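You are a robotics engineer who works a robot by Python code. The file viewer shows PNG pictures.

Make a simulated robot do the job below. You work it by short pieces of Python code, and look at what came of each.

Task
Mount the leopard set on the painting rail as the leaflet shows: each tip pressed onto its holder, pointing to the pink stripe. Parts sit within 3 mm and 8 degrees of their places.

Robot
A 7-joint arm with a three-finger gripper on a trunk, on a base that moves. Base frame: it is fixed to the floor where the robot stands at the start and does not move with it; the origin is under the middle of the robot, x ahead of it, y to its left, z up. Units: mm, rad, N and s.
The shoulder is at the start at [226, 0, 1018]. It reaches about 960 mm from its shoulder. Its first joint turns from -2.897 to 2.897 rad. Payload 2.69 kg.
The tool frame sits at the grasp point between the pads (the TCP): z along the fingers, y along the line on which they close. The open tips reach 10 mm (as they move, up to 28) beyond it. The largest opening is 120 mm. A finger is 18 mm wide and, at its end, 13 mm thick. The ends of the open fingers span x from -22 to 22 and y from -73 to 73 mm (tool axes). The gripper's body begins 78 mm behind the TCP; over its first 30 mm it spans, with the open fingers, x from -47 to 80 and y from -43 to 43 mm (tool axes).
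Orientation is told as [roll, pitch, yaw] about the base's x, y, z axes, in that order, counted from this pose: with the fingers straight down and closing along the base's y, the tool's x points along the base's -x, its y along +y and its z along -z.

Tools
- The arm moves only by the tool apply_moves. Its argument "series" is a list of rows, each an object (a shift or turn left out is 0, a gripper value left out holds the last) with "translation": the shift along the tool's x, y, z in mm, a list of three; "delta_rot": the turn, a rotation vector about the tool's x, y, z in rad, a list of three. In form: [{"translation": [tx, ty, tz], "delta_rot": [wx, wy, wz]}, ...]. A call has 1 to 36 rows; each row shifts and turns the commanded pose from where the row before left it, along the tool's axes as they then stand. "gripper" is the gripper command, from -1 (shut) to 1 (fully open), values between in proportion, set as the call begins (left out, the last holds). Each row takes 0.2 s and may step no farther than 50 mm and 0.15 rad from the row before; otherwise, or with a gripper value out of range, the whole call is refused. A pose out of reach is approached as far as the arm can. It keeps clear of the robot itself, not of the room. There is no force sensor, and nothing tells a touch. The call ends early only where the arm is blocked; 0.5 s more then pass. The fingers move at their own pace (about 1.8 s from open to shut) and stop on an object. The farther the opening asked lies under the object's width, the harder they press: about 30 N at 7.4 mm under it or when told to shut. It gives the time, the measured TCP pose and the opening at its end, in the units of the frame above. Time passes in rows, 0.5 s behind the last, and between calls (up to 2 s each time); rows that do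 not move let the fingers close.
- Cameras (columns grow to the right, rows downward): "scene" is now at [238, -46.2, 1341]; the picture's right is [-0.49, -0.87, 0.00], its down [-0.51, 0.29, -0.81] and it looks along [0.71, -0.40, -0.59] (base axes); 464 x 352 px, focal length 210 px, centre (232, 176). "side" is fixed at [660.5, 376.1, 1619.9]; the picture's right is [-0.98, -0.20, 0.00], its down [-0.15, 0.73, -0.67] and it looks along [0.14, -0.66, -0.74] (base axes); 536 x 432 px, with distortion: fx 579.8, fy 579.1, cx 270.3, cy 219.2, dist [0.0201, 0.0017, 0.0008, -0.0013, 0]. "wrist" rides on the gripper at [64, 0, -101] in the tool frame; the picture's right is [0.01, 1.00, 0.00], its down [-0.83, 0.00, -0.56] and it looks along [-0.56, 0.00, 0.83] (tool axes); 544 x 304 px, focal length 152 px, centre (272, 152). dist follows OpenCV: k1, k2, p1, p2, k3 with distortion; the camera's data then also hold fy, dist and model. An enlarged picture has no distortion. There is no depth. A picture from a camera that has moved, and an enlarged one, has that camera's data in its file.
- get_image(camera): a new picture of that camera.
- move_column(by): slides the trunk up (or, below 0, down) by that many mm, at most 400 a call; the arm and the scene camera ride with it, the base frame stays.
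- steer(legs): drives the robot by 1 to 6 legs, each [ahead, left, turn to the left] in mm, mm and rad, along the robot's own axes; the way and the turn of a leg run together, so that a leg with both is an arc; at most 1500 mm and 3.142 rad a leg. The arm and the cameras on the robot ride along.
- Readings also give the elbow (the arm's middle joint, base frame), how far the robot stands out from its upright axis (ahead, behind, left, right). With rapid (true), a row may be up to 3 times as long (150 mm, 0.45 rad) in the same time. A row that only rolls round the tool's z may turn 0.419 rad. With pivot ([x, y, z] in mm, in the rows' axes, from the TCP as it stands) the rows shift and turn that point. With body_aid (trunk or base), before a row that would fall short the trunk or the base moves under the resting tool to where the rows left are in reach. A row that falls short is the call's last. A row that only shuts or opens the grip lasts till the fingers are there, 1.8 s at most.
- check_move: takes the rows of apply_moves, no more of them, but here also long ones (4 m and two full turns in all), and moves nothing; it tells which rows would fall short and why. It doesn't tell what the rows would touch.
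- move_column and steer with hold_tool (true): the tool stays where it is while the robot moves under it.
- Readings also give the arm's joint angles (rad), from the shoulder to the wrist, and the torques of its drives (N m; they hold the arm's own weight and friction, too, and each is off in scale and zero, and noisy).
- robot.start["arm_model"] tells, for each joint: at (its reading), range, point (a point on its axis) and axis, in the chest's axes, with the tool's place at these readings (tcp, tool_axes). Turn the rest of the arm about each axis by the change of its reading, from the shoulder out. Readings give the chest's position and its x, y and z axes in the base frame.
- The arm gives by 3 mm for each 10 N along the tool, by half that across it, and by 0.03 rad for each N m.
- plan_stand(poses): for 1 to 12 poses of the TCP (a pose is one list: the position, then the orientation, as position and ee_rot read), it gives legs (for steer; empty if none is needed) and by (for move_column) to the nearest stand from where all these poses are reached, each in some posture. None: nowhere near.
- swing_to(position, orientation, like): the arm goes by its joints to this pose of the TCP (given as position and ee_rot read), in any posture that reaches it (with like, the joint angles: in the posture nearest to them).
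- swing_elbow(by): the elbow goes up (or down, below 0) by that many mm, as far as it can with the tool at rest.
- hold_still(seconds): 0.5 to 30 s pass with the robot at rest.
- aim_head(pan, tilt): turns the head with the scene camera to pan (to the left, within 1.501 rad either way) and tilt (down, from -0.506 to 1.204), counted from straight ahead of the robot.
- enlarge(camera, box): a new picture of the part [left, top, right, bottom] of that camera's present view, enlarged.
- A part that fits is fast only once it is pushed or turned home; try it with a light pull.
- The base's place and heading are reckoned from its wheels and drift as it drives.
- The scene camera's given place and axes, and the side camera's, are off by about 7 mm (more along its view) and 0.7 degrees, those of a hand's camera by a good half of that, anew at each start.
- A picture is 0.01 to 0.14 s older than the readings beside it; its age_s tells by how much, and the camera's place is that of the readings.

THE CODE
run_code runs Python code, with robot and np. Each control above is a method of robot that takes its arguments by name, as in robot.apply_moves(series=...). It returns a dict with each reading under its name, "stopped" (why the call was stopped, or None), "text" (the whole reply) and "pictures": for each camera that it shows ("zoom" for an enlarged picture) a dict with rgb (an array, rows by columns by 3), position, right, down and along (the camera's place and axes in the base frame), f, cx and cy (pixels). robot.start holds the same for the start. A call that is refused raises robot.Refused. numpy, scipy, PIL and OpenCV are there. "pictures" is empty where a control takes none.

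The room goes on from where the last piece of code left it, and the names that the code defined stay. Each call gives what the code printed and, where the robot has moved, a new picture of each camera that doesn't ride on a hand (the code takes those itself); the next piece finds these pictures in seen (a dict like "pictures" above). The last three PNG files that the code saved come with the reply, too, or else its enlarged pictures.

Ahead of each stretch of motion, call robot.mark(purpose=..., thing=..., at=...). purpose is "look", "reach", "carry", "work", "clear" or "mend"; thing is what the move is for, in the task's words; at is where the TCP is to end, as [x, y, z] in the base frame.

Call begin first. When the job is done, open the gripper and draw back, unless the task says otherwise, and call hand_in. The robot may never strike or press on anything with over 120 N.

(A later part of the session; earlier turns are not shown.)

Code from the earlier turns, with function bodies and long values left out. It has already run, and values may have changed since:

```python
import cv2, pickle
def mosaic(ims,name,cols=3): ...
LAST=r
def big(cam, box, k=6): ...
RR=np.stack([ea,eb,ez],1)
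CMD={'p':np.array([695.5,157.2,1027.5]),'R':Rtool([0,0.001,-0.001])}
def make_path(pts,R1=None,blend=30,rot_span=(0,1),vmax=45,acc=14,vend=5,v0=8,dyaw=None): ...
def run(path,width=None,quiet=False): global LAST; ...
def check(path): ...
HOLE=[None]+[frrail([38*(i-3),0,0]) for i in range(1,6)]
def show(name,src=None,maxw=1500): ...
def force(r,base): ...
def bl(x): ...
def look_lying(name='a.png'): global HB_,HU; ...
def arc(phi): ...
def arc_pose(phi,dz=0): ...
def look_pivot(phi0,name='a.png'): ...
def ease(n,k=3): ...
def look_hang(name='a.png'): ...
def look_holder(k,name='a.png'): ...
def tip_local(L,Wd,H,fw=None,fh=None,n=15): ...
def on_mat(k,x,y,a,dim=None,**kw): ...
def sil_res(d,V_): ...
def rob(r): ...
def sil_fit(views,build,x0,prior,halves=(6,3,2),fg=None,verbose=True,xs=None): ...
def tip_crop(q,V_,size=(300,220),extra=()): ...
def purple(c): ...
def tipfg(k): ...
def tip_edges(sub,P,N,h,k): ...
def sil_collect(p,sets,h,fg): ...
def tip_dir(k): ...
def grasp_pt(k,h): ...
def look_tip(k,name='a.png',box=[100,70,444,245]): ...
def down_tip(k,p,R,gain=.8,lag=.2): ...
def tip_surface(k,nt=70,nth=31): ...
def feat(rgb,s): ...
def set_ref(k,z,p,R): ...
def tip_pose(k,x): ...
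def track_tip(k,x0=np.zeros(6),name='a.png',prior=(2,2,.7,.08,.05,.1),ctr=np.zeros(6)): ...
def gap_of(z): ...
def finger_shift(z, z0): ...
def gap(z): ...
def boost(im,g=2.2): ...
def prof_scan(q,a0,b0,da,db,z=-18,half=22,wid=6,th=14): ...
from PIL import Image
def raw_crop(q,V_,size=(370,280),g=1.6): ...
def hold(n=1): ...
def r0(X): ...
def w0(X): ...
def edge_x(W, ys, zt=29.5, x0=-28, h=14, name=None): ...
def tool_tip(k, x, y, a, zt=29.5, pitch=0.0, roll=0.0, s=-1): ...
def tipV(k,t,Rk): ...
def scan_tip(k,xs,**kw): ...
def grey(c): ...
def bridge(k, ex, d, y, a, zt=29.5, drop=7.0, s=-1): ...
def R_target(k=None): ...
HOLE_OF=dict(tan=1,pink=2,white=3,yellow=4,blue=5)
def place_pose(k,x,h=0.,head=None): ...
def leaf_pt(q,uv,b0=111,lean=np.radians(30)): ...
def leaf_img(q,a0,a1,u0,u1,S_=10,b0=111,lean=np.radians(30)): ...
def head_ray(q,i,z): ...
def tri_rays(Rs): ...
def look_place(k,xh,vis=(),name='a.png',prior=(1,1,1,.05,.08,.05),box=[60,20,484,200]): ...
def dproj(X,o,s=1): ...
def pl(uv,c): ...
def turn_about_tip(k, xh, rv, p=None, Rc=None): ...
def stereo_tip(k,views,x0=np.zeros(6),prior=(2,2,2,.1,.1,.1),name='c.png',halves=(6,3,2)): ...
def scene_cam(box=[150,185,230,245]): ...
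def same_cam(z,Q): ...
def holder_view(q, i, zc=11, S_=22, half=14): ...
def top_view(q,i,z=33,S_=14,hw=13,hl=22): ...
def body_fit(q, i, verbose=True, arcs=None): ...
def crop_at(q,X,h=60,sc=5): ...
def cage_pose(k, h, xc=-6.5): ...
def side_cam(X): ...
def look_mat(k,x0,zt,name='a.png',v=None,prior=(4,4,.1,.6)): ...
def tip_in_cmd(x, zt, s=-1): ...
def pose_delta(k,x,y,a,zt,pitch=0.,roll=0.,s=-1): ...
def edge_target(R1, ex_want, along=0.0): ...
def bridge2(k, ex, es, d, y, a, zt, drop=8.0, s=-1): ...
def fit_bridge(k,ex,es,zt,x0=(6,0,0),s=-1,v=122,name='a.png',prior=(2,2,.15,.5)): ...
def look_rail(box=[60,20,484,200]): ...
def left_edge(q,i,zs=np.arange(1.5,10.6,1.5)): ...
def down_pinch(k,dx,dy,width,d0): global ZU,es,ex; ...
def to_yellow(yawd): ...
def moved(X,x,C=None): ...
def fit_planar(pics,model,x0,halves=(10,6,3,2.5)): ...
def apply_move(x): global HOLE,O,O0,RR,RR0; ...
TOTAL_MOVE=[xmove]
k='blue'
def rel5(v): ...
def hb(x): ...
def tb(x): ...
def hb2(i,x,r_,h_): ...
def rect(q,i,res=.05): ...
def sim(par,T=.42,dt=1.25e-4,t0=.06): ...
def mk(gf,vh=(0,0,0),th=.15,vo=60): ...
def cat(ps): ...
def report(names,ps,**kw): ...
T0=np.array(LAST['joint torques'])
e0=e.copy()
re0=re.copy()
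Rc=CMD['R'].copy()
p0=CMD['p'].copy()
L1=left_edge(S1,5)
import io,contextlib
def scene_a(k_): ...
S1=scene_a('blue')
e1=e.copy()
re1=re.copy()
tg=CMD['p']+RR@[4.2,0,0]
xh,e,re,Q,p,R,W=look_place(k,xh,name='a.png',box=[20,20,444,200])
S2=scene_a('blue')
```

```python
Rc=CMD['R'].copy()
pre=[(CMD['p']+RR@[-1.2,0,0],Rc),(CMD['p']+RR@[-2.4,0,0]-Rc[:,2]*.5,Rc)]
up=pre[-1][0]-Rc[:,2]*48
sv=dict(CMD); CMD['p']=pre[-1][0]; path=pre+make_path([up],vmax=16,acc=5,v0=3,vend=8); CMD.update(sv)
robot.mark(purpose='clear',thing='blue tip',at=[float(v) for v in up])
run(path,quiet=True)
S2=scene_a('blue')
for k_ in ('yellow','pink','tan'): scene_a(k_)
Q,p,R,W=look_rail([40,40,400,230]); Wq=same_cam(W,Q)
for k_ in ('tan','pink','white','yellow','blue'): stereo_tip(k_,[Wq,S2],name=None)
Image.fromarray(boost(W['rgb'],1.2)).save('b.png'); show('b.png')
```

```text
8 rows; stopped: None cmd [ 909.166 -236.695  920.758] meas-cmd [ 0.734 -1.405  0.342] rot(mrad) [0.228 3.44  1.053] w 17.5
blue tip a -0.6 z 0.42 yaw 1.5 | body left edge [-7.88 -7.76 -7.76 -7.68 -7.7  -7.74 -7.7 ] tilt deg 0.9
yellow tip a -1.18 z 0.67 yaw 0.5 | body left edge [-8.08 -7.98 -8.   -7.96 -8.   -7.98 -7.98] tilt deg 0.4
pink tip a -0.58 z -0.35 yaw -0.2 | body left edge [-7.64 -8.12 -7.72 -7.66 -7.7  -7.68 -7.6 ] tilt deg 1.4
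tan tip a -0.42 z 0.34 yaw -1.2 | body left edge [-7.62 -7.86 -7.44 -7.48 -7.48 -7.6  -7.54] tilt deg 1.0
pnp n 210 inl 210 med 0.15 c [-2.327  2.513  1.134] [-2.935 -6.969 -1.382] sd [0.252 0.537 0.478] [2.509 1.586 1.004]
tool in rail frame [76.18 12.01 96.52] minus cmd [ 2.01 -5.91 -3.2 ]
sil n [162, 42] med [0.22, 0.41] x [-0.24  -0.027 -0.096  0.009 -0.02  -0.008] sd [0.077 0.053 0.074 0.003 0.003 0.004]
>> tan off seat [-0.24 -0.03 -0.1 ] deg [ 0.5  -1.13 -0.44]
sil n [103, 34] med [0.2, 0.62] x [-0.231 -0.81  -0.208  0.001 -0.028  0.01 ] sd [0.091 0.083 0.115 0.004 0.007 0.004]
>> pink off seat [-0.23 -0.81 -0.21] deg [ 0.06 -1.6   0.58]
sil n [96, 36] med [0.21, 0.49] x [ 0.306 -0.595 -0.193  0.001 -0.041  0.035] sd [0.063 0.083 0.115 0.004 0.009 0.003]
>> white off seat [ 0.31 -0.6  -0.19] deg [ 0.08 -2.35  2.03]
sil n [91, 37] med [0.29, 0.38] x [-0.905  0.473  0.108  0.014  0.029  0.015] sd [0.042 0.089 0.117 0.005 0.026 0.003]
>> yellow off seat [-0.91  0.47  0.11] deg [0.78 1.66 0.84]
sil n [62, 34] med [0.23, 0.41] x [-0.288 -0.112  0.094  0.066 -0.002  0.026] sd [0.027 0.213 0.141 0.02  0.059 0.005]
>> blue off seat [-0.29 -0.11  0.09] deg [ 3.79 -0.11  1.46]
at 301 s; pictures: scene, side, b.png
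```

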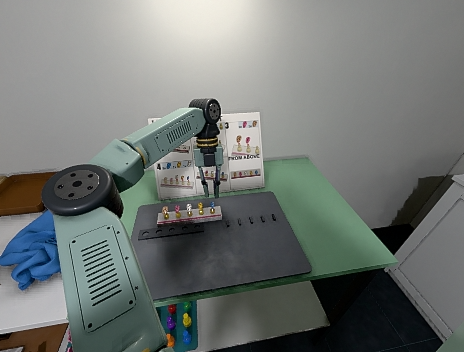

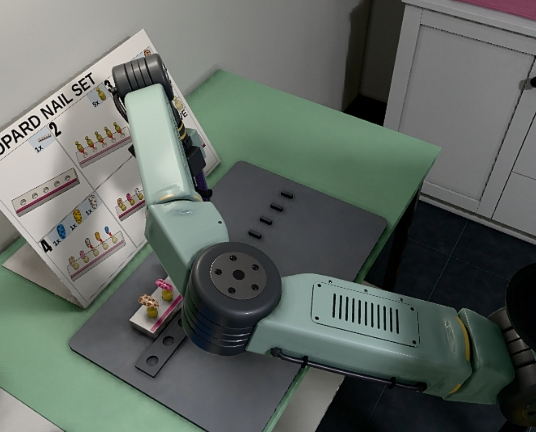

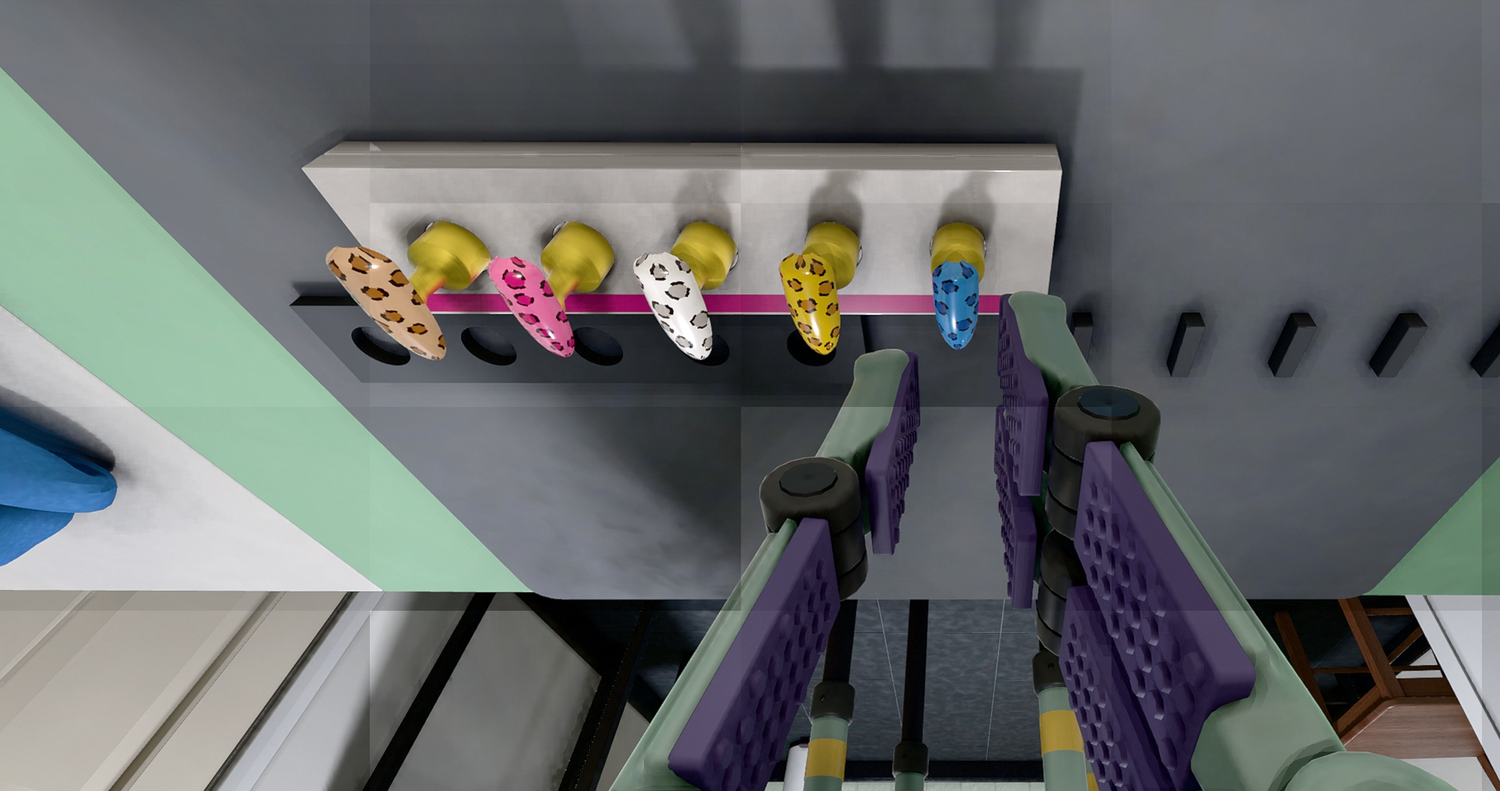

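```python
tg=CMD['p']+RR@[70,-110,100]
path=make_path([CMD['p']+RR@[5,-15,55],tg],blend=45,vmax=36,acc=8,v0=8,vend=5); print(check(path))
robot.mark(purpose='clear',thing='painting rail',at=[float(v) for v in tg])
run(path,width=120)
if LAST['gripper_width']<110: run(hold(1),width=120,quiet=True)
A_=big('scene',[145,108,268,245]); Image.fromarray(boost(cv2.resize(A_['rgb'],None,fx=1.8,fy=1.8,interpolation=cv2.INTER_CUBIC),1.1)).save('a.png')
B_=big('side',[0,25,260,390],k=4); Image.fromarray(boost(B_['rgb'],1.3)).save('b.png')
for k_ in ('tan','pink','yellow','blue'): scene_a(k_)
print('mat moved in all (a,b)',sum((RR.T@np.r_[x_[:2],0]) for x_ in TOTAL_MOVE).round(1),np.degrees(sum(x_[2] for x_ in TOTAL_MOVE)).round(2))
```

```text
every row is in reach
9 rows; stopped: None cmd [ 782.315 -266.844 1020.758] meas-cmd [ 1.585 -1.656  1.542] rot(mrad) [ 2.966  2.498 -0.737] w 120.1
  q [-0.267, 1.984, 1.37, 1.567, 0.904, 1.88, -1.115] tau [-0.34, 19.38, -8.0, -3.1, -0.48, 0.29, 0.02] chest [321.5, -0.6, 1017.4]
tan tip a -0.44 z 0.33 yaw -1.2 | body left edge [-7.66 -7.74 -7.36 -7.38 -7.4  -7.52 -7.58] tilt deg 0.9
pink tip a -0.56 z -0.36 yaw -0.2 | body left edge [-7.58 -7.62 -7.6  -7.6  -7.72 -7.68 -7.6 ] tilt deg -0.4
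yellow tip a -1.2 z 0.78 yaw 0.4 | body left edge [-8.02 -7.96 -7.98 -7.86 -7.9  -7.96 -7.94] tilt deg 0.4
blue tip a -0.58 z 0.65 yaw 1.1 | body left edge [-7.68 -7.66 -7.62 -7.52 -7.58 -7.64 -7.58] tilt deg 0.5
mat moved in all (a,b) [10.9  0.1  0. ] 0.32
at 303 s; pictures: scene, side, a.png, b.png
```

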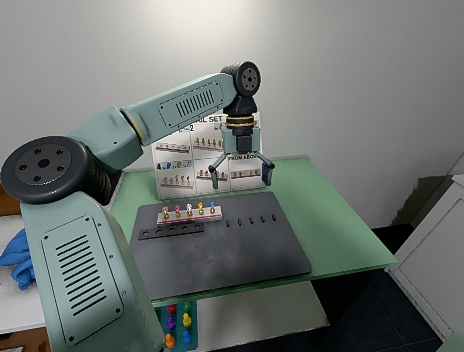

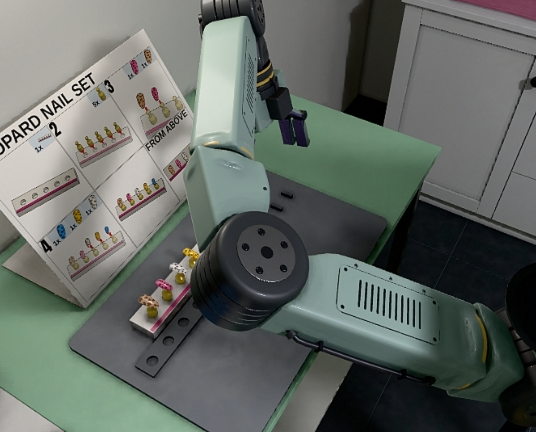

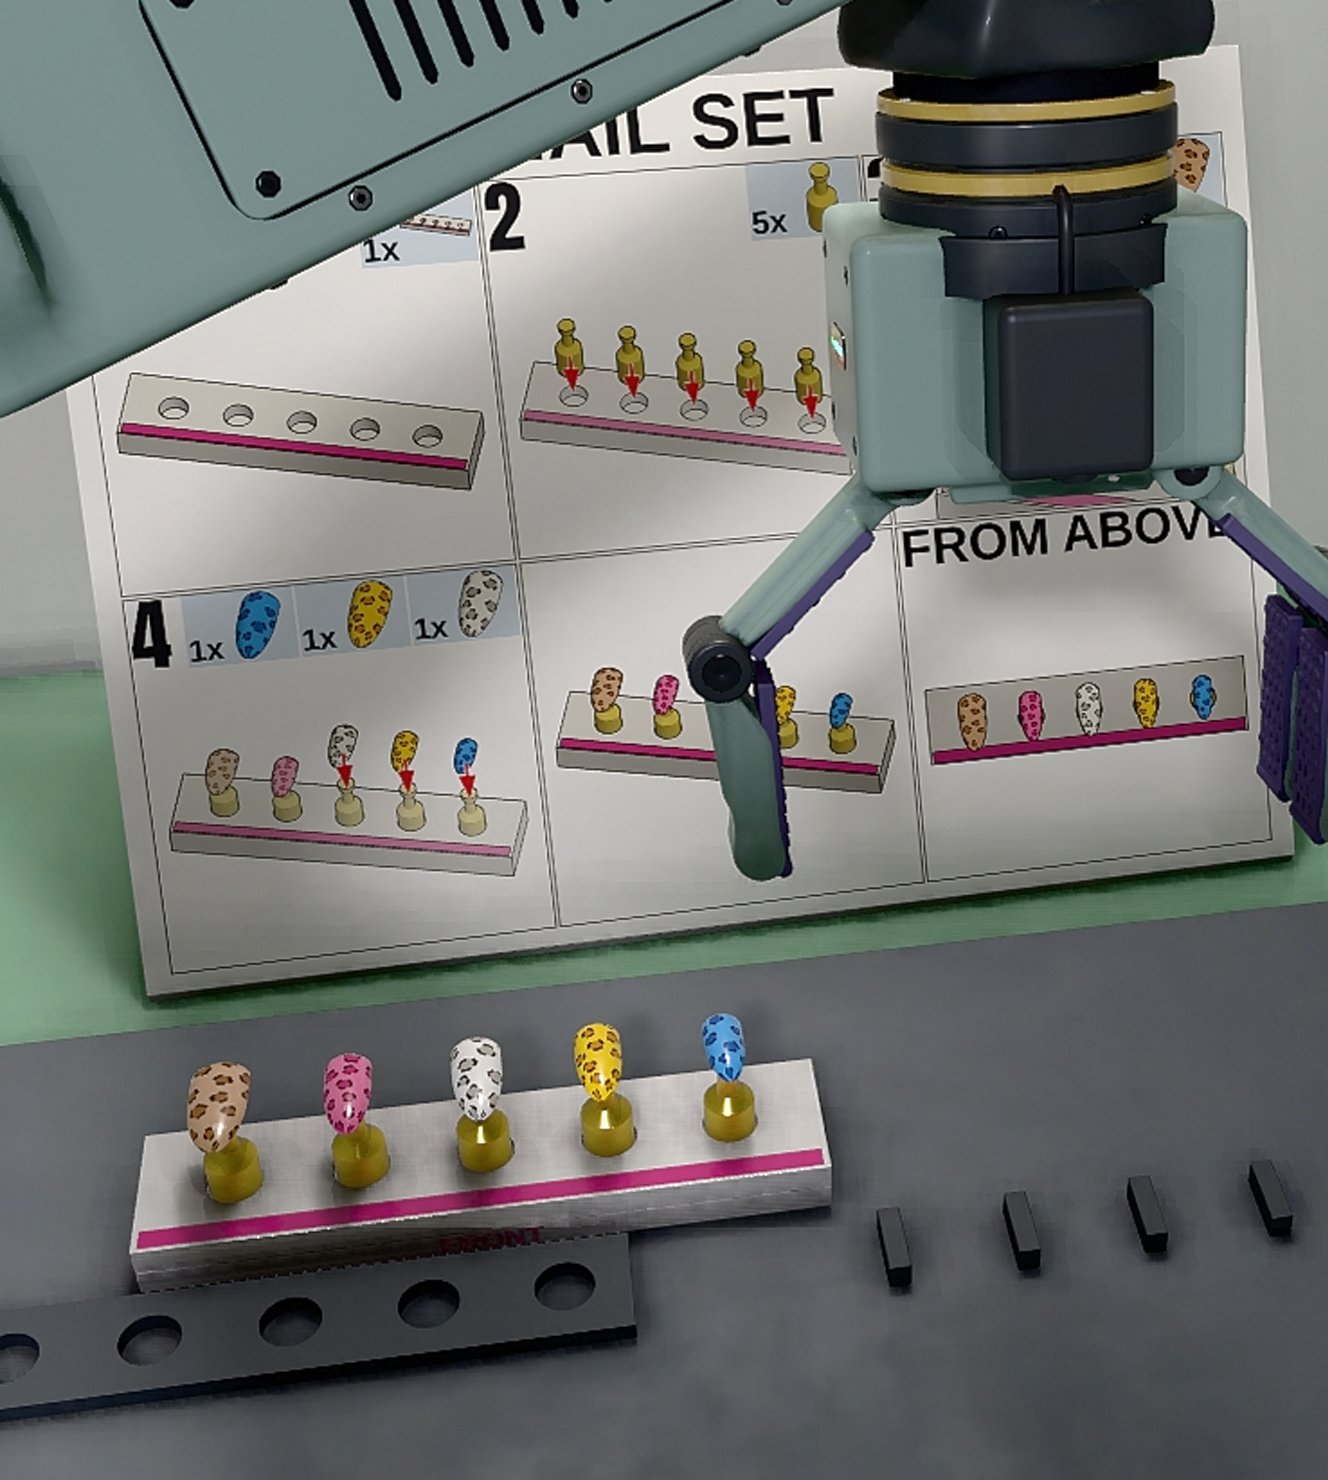

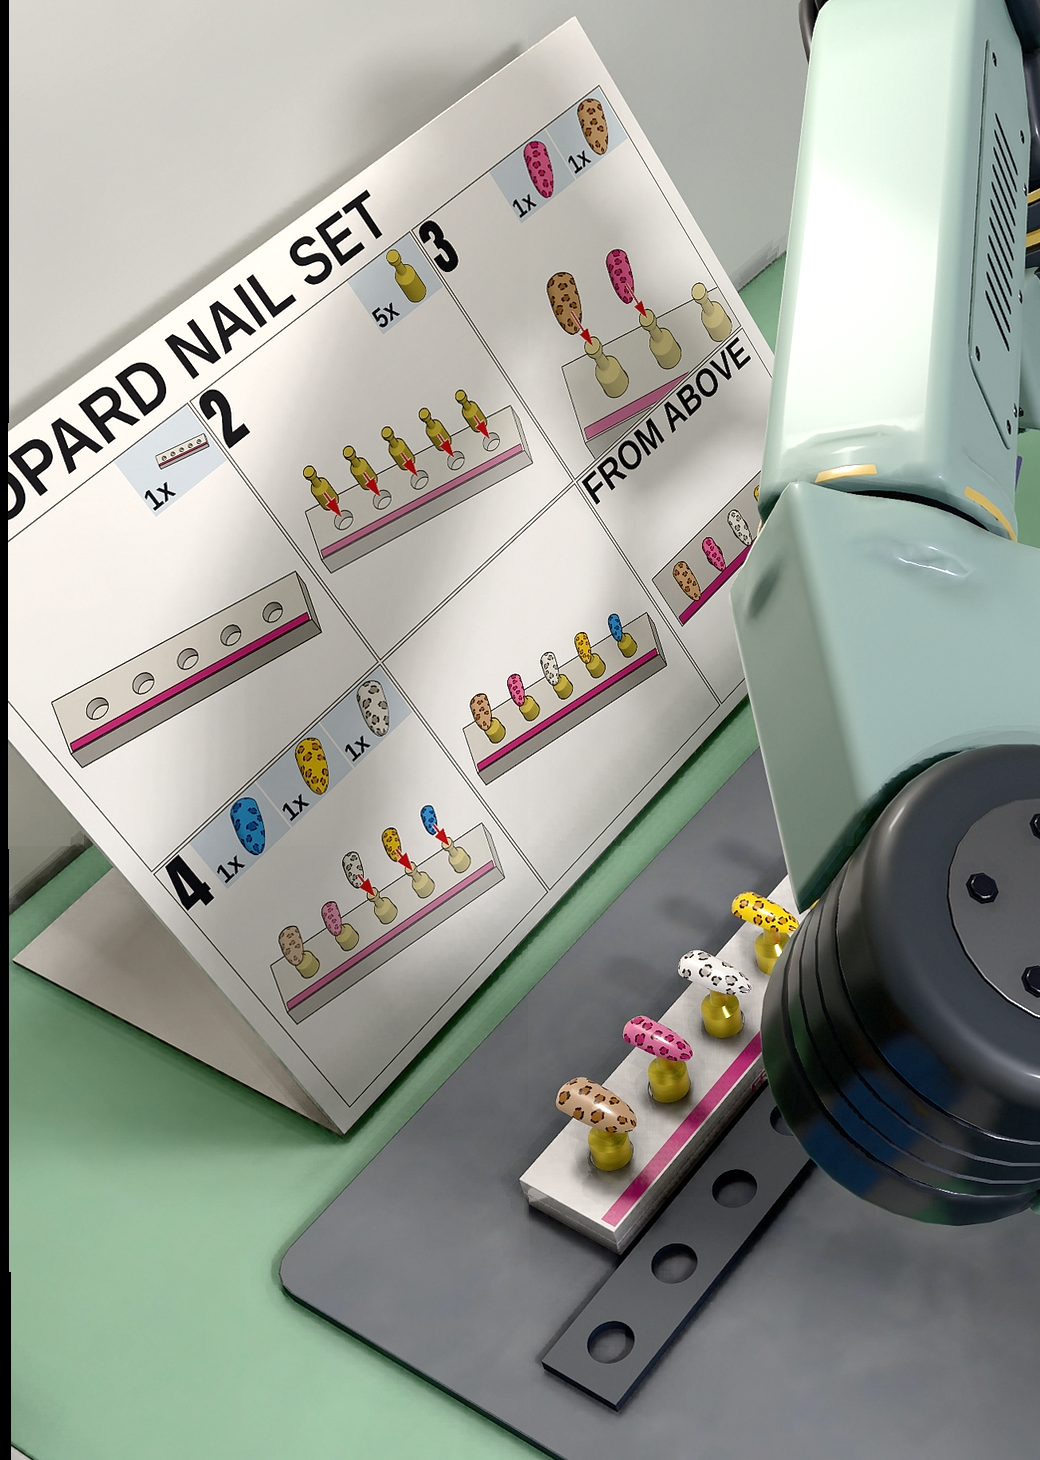

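Request:
hand_in()

```text
Handed in.
```

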